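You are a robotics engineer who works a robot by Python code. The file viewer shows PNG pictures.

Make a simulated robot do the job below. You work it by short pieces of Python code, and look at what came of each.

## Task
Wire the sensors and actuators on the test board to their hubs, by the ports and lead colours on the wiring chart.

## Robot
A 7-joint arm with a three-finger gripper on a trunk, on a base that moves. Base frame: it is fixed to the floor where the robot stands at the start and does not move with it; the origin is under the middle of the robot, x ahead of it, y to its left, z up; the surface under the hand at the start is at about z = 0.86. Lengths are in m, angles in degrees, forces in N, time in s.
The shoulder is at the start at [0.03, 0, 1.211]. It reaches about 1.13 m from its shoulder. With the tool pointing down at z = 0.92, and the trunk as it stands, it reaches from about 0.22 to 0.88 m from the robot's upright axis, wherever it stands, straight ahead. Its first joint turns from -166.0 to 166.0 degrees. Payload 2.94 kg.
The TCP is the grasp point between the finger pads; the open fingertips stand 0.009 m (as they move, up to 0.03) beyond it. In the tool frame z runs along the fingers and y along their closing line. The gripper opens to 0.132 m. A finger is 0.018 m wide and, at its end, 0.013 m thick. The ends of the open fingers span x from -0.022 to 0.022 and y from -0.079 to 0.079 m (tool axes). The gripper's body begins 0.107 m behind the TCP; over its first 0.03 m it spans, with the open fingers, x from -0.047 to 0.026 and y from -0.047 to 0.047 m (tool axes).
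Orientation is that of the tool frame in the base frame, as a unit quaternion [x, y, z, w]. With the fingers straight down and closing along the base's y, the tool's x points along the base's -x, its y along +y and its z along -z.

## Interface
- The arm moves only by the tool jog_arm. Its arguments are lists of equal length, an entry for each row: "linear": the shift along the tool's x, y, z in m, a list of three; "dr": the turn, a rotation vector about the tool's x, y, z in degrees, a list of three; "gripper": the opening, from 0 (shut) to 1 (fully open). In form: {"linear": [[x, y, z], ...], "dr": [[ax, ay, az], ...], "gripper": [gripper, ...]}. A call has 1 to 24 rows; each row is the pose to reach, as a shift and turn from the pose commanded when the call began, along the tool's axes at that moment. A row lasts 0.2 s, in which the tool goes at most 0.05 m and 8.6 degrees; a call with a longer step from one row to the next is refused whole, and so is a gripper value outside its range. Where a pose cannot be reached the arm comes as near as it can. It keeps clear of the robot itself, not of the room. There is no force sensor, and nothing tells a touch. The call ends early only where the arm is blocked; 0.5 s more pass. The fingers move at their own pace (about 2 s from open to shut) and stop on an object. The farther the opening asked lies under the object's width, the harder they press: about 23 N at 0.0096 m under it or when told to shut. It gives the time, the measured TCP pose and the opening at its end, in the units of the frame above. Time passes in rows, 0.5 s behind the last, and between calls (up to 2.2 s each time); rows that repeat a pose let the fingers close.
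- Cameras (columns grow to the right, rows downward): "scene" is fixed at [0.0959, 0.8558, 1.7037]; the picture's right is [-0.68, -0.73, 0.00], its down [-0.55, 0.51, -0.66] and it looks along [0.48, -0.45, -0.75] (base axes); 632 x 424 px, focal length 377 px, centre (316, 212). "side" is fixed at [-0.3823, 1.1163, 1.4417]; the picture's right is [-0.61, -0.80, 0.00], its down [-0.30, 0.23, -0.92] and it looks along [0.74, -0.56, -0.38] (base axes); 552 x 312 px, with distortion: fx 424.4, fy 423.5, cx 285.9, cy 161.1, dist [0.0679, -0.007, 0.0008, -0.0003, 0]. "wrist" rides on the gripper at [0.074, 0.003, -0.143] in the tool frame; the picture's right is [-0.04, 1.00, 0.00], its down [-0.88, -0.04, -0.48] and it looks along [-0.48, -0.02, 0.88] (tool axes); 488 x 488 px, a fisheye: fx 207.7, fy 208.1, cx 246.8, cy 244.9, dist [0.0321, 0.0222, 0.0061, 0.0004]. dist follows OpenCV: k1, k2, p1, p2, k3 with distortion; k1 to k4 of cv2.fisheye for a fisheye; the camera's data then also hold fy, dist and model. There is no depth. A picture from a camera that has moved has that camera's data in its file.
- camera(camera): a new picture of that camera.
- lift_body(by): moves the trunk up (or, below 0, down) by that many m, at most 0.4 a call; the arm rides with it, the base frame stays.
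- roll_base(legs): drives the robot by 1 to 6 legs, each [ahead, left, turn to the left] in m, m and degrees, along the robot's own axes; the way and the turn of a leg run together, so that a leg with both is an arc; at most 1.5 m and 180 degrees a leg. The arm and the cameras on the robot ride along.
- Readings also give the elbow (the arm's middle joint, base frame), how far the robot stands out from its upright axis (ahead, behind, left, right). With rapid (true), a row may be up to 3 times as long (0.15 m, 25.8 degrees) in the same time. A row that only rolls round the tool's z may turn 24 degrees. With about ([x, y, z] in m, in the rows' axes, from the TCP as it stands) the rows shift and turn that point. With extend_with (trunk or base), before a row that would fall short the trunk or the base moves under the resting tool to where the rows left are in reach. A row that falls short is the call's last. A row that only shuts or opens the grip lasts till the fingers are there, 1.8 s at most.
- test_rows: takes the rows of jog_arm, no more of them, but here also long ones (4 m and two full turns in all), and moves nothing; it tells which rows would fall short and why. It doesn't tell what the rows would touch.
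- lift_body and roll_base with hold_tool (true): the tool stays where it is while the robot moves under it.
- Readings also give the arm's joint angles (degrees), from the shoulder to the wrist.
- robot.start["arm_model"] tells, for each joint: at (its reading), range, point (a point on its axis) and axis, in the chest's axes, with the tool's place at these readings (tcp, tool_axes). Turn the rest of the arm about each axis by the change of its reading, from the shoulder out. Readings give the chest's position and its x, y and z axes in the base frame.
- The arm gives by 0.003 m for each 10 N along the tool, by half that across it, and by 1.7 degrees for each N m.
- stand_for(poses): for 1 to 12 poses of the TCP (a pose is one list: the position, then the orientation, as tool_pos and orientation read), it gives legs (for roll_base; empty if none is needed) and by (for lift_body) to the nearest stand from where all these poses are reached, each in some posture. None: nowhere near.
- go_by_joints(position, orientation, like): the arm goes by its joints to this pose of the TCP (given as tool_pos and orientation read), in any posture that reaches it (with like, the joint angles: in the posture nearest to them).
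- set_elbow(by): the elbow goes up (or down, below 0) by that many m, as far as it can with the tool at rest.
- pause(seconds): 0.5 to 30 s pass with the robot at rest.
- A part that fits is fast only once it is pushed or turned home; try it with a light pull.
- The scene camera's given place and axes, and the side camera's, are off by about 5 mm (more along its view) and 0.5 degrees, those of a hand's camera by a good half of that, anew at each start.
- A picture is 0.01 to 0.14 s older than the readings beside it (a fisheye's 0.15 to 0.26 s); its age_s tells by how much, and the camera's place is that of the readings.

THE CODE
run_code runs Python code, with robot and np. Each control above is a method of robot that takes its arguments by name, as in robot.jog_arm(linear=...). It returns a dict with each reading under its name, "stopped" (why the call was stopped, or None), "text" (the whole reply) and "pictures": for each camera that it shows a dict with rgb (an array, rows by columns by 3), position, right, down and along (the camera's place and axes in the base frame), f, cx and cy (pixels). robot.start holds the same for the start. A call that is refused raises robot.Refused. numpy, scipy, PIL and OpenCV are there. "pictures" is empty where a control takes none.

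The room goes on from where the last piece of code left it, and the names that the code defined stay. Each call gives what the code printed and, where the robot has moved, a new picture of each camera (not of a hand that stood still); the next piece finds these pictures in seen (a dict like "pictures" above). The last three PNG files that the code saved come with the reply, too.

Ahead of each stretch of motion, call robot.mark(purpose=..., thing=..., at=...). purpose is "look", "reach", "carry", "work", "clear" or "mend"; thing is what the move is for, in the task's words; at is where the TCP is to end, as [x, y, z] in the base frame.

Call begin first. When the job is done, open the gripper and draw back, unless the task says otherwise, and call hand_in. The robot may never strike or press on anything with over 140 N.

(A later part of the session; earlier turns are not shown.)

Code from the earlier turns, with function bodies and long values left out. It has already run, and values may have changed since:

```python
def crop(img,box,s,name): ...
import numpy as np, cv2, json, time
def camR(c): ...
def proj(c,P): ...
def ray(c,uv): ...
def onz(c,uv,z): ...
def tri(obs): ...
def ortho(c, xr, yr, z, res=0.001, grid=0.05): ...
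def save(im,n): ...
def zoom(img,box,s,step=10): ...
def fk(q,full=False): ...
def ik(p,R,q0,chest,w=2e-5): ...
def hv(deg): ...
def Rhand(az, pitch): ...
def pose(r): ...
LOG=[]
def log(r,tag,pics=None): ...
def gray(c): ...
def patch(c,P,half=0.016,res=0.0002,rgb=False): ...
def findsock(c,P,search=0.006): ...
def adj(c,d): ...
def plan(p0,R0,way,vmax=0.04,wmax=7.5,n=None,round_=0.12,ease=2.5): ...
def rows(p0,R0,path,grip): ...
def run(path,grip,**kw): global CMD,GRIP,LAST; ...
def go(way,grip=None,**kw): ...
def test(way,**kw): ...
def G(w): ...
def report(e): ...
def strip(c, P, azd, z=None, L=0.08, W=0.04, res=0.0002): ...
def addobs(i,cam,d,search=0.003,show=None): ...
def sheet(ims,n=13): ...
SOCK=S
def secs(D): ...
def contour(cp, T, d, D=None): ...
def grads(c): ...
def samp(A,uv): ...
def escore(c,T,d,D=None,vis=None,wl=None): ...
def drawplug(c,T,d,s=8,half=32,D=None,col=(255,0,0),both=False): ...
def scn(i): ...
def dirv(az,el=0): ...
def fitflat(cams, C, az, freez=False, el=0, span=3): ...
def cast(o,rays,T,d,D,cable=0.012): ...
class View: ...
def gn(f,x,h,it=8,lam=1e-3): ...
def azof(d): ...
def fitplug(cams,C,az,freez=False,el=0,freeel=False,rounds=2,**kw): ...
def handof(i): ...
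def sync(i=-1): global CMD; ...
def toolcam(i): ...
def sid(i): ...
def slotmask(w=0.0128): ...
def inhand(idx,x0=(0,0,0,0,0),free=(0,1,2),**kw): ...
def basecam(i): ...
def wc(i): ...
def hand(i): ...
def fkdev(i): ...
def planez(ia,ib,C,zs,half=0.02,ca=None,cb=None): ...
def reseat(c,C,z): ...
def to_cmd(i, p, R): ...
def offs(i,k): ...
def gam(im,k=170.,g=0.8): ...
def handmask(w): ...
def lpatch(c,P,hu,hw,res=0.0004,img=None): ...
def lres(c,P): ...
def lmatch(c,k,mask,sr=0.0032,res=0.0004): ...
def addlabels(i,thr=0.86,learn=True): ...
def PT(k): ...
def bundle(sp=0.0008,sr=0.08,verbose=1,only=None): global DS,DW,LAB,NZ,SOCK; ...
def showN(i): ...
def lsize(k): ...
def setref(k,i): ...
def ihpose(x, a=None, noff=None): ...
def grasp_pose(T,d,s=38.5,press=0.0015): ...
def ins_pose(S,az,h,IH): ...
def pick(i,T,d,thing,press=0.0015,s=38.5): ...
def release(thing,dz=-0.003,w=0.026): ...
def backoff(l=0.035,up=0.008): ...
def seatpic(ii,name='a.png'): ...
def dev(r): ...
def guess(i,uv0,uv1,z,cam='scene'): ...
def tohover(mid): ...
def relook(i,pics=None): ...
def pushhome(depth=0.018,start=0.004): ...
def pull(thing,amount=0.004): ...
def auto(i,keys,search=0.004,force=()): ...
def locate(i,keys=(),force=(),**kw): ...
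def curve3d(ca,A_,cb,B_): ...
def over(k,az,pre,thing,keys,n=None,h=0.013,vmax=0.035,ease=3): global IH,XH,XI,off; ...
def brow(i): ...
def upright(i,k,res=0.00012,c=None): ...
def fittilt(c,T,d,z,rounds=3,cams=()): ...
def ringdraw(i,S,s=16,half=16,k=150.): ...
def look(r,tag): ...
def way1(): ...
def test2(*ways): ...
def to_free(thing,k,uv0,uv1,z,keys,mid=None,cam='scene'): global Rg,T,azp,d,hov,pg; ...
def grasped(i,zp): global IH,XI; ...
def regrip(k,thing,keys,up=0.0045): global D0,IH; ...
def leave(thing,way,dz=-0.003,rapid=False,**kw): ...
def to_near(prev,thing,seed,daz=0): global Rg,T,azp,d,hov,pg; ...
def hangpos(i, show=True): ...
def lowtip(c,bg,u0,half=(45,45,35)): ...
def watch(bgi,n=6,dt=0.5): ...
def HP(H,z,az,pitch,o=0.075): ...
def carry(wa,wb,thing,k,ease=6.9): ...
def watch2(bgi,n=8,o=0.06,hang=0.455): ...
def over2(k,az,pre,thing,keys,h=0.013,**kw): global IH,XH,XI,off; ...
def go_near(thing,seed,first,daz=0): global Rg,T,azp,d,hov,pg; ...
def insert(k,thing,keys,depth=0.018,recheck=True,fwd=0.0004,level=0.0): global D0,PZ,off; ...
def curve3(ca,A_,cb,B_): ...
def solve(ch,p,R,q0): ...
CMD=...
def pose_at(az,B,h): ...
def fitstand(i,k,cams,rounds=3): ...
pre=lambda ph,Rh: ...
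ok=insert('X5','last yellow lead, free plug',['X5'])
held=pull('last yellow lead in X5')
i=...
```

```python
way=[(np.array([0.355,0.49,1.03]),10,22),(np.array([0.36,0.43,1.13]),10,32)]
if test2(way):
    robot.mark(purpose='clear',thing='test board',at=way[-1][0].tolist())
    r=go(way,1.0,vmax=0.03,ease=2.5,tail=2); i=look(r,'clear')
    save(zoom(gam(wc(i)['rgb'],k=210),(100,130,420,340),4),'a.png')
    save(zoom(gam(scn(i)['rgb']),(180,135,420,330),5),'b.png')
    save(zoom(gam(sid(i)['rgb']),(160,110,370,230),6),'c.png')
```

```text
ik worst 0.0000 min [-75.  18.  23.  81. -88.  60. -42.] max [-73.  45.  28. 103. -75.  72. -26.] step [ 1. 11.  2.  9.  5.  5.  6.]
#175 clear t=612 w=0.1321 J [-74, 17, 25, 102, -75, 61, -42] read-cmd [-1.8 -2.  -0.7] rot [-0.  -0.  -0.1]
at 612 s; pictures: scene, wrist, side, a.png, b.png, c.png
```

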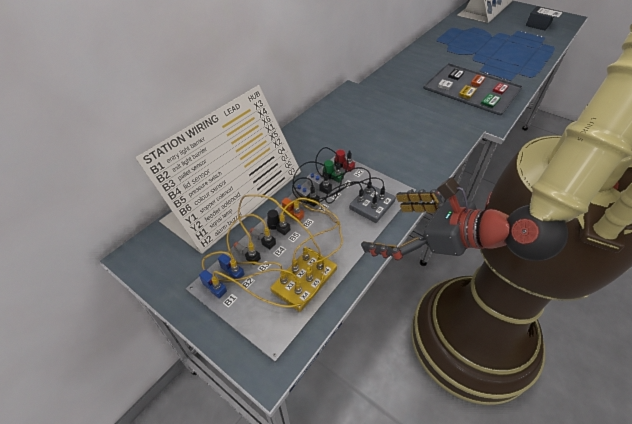

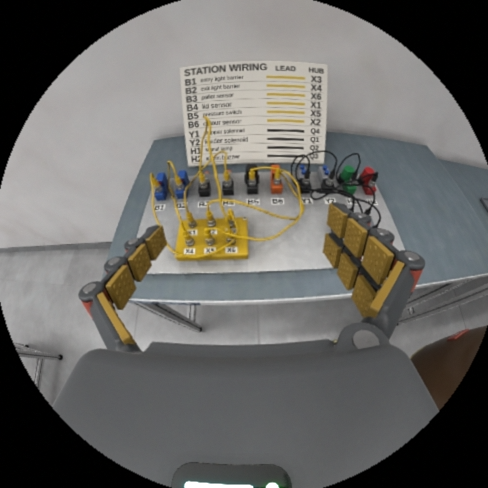

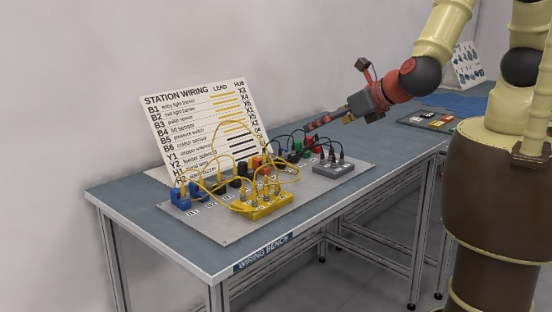

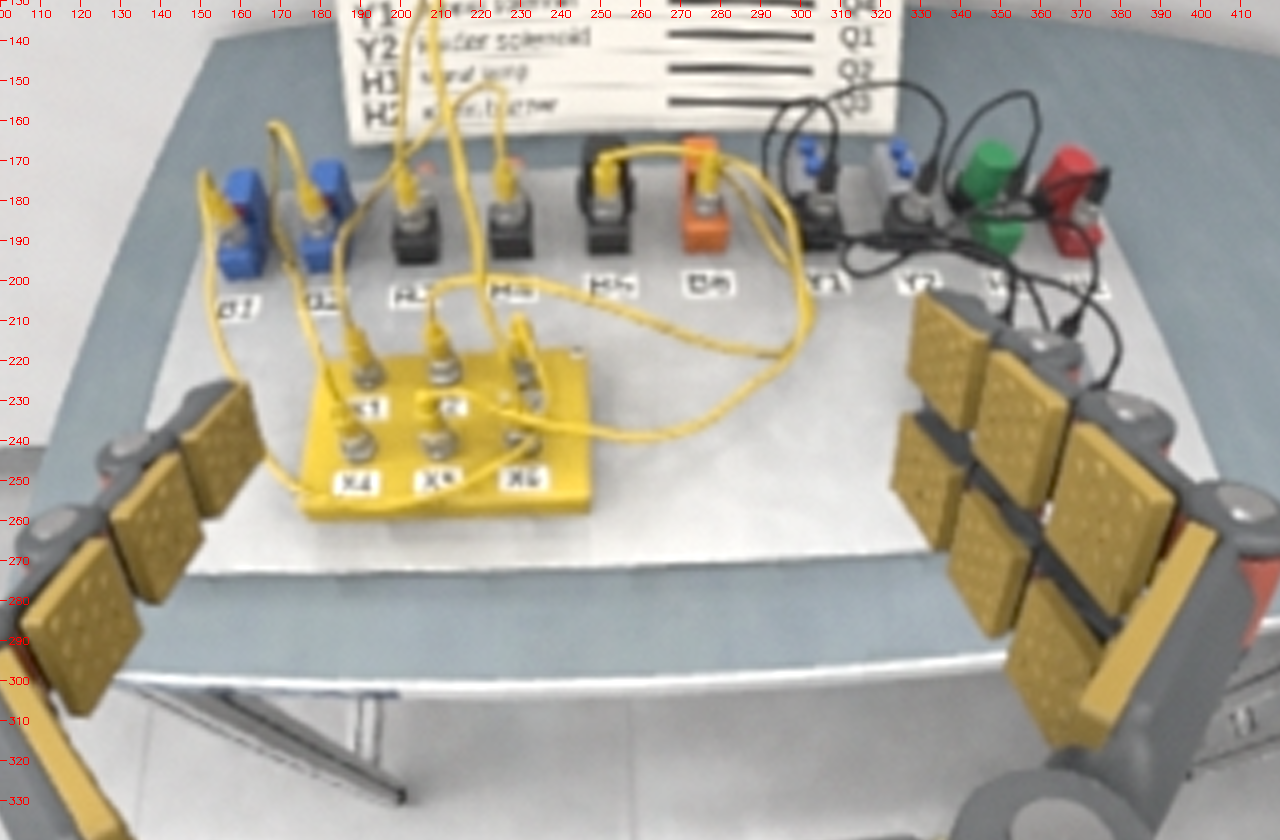

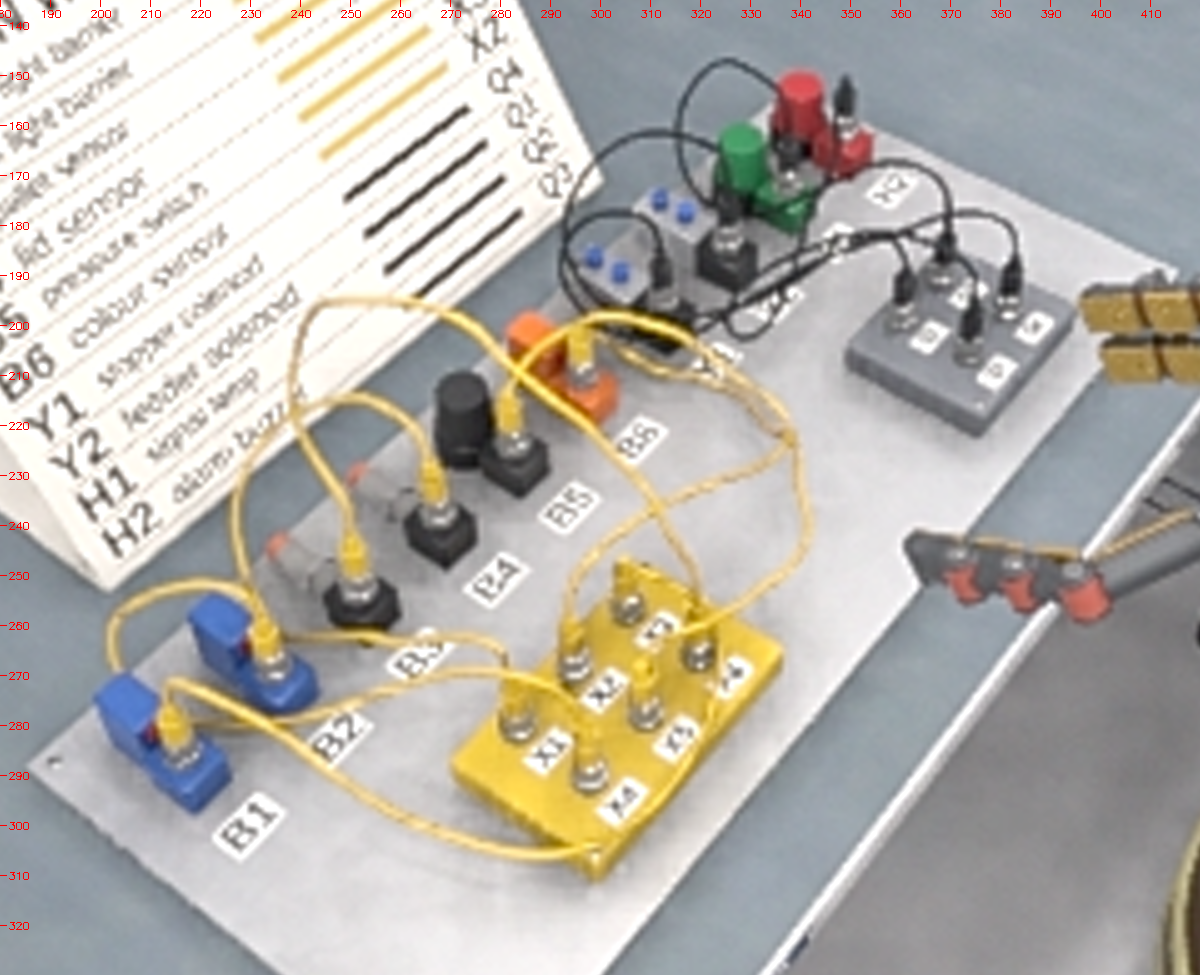

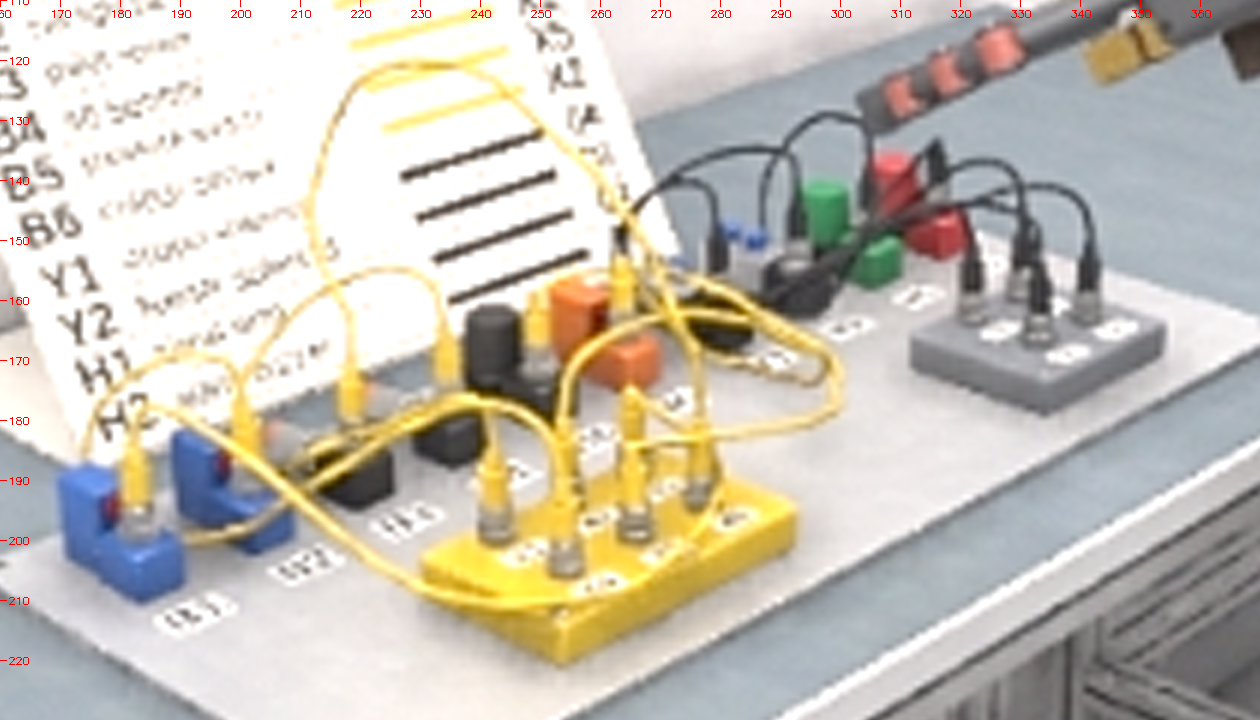

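```python
tiles=[]
def tile(c,k,half):
    S=SOCK[k]; tip=S-[0,0,0.0115]; u=proj(c,S+[0,0,0.012]); s=int(180/(2*half))
    x0,y0=int(u[0]-half),int(u[1]-half*1.3)
    im=gam(c['rgb'])[max(y0,0):y0+int(2.6*half),max(x0,0):x0+2*half]; im=np.ascontiguousarray(cv2.resize(im,None,fx=s,fy=s,interpolation=cv2.INTER_CUBIC))
    for h,col in ((0.0,(255,0,0)),(0.0345,(0,200,255))):
        for sg in (-1,1):
            v=S-np.array(c['position']); side=np.cross(v,[0,0,1]); side/=np.linalg.norm(side)
            q=proj(c,S+[0,0,h]+sg*0.012*side); cv2.circle(im,(int((q[0]-x0+0.5)*s),int((q[1]-y0+0.5)*s)),2,col,-1)
    im=cv2.resize(im,(130,170)); cv2.putText(im,k,(2,14),0,0.5,(255,0,255),2); return im
ks=list(SOCK)
c=scn(i)
rows=[np.hstack([tile(c,k,12) for k in ks[:10]]),np.hstack([tile(c,k,12) for k in ks[10:]])]
for j in (170,174): 
    try: locate(j,[])
    except Exception as e: print(e)
w=wc(174); w2=wc(162); w3=wc(166)
rows.append(np.hstack([tile(w,k,14) for k in ks[:6]]+[tile(w2,k,24) for k in ks[6:8]]+[tile(w,k,12) for k in ks[8:10]]))
rows.append(np.hstack([tile(wc(175),k,14) for k in ks[10:16]]+[tile(w,k,14) for k in ks[16:]]))
save(np.vstack(rows),'a.png')
a=robot.start['pictures']['scene']['rgb']; b=LOG[i]['pics']['scene']['rgb']
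save(np.hstack([a,b]),'b.png')
save(zoom(gam(LOG[170]['pics']['wrist']['rgb'],k=220),(190,45,385,180),6),'c.png')
```

```text
N 170 [-0.3  0.1 -0.9] [-0.02 -0.07 -0.06] hand-cmd [-2.3 -1.7 -0.9] n 5 med 0.19 []
no landmarks
at 612 s; pictures: a.png, b.png, c.png
```

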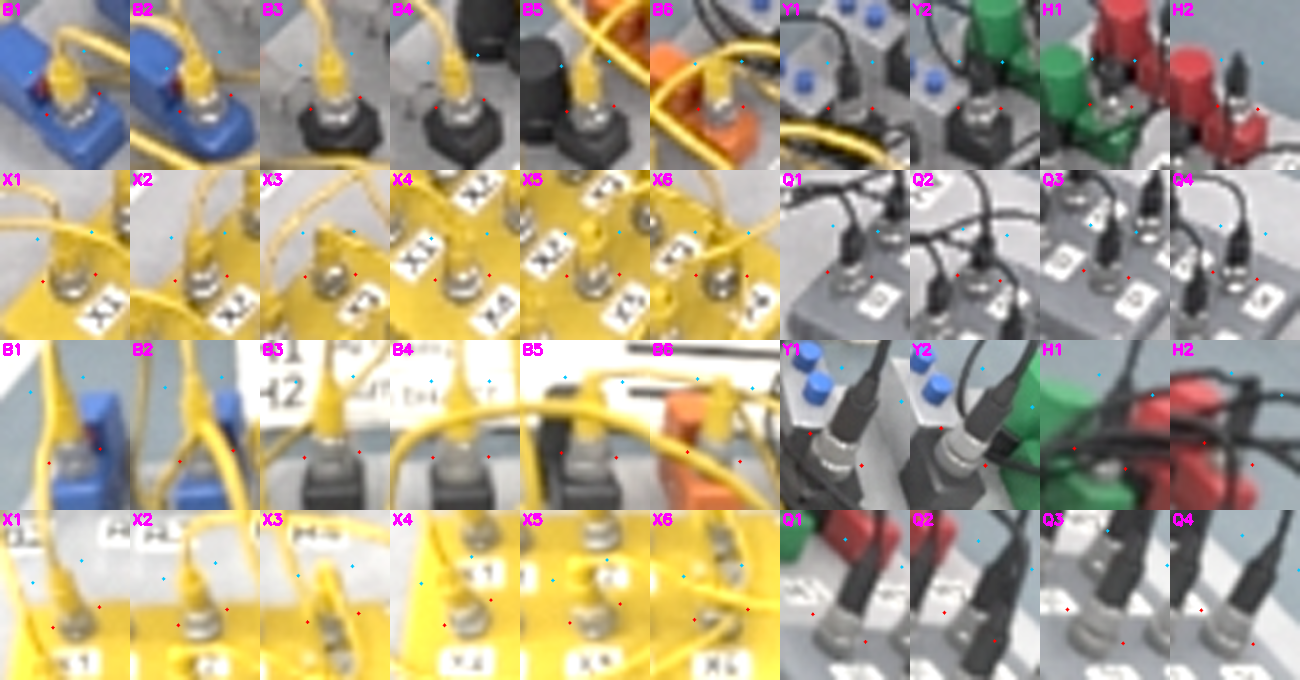

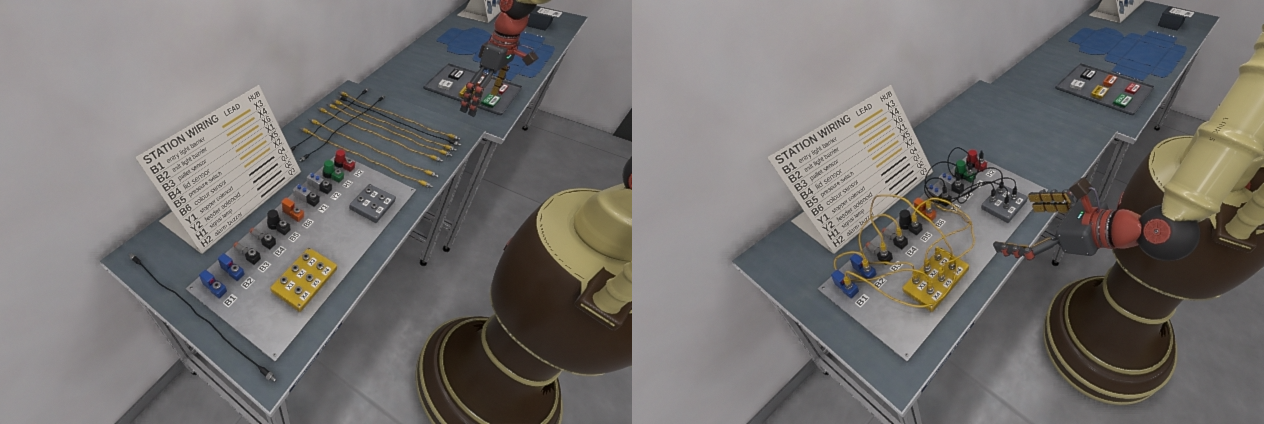

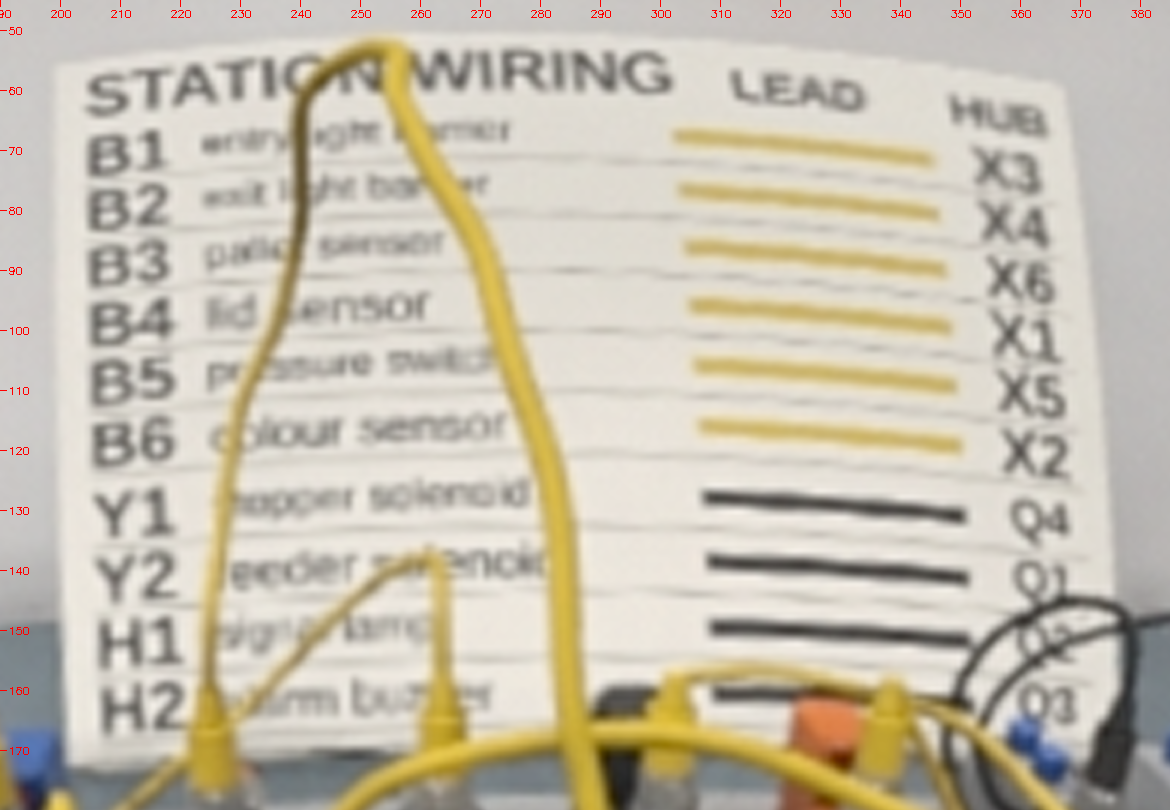

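```python
from scipy.ndimage import map_coordinates as mc
def strip(c,k):
    S=SOCK[k]; v=S-np.array(c['position']); side=np.cross(v,[0,0,1]); side/=np.linalg.norm(side)
    H=np.arange(0.06,-0.02,-0.00025); W=np.arange(-0.015,0.015,0.00025)
    P=S+H[:,None,None]*np.array([0,0,1.])+W[None,:,None]*side
    uv=proj(c,P.reshape(-1,3)).reshape(len(H),len(W),2)
    im=np.stack([mc(gam(c['rgb'])[...,j].astype(float),[uv[...,1],uv[...,0]],order=3) for j in range(3)],-1).clip(0,255).astype(np.uint8).copy()
    for h in (0.0,0.012,0.04):
        yy=int((0.06-h)/0.00025); im[yy,:12]=(255,0,255); im[yy,-12:]=(255,0,255)
    cv2.putText(im,k,(2,14),0,0.5,(255,0,255),2); return im
c=scn(i); s_=sid(i); ks=list(SOCK)
save(np.vstack([np.hstack([strip(c,k) for k in ks[:10]]),np.hstack([strip(s_,k) for k in ks[:10]]),np.hstack([strip(s_,k) for k in ks[10:]])]),'a.png')
```

```text
at 612 s; pictures: a.png
```

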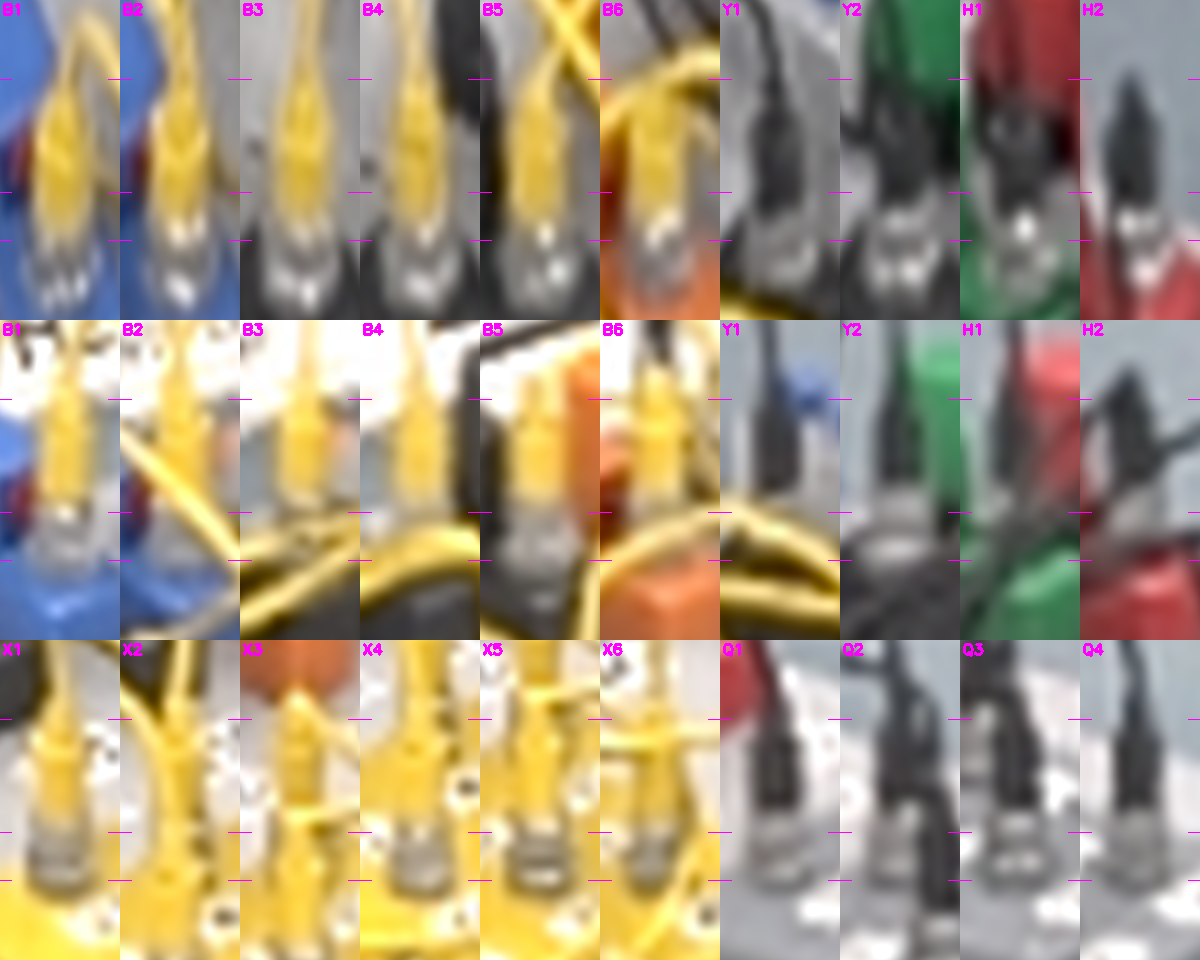

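Request:
hand_in()

```text
Handed in.
```

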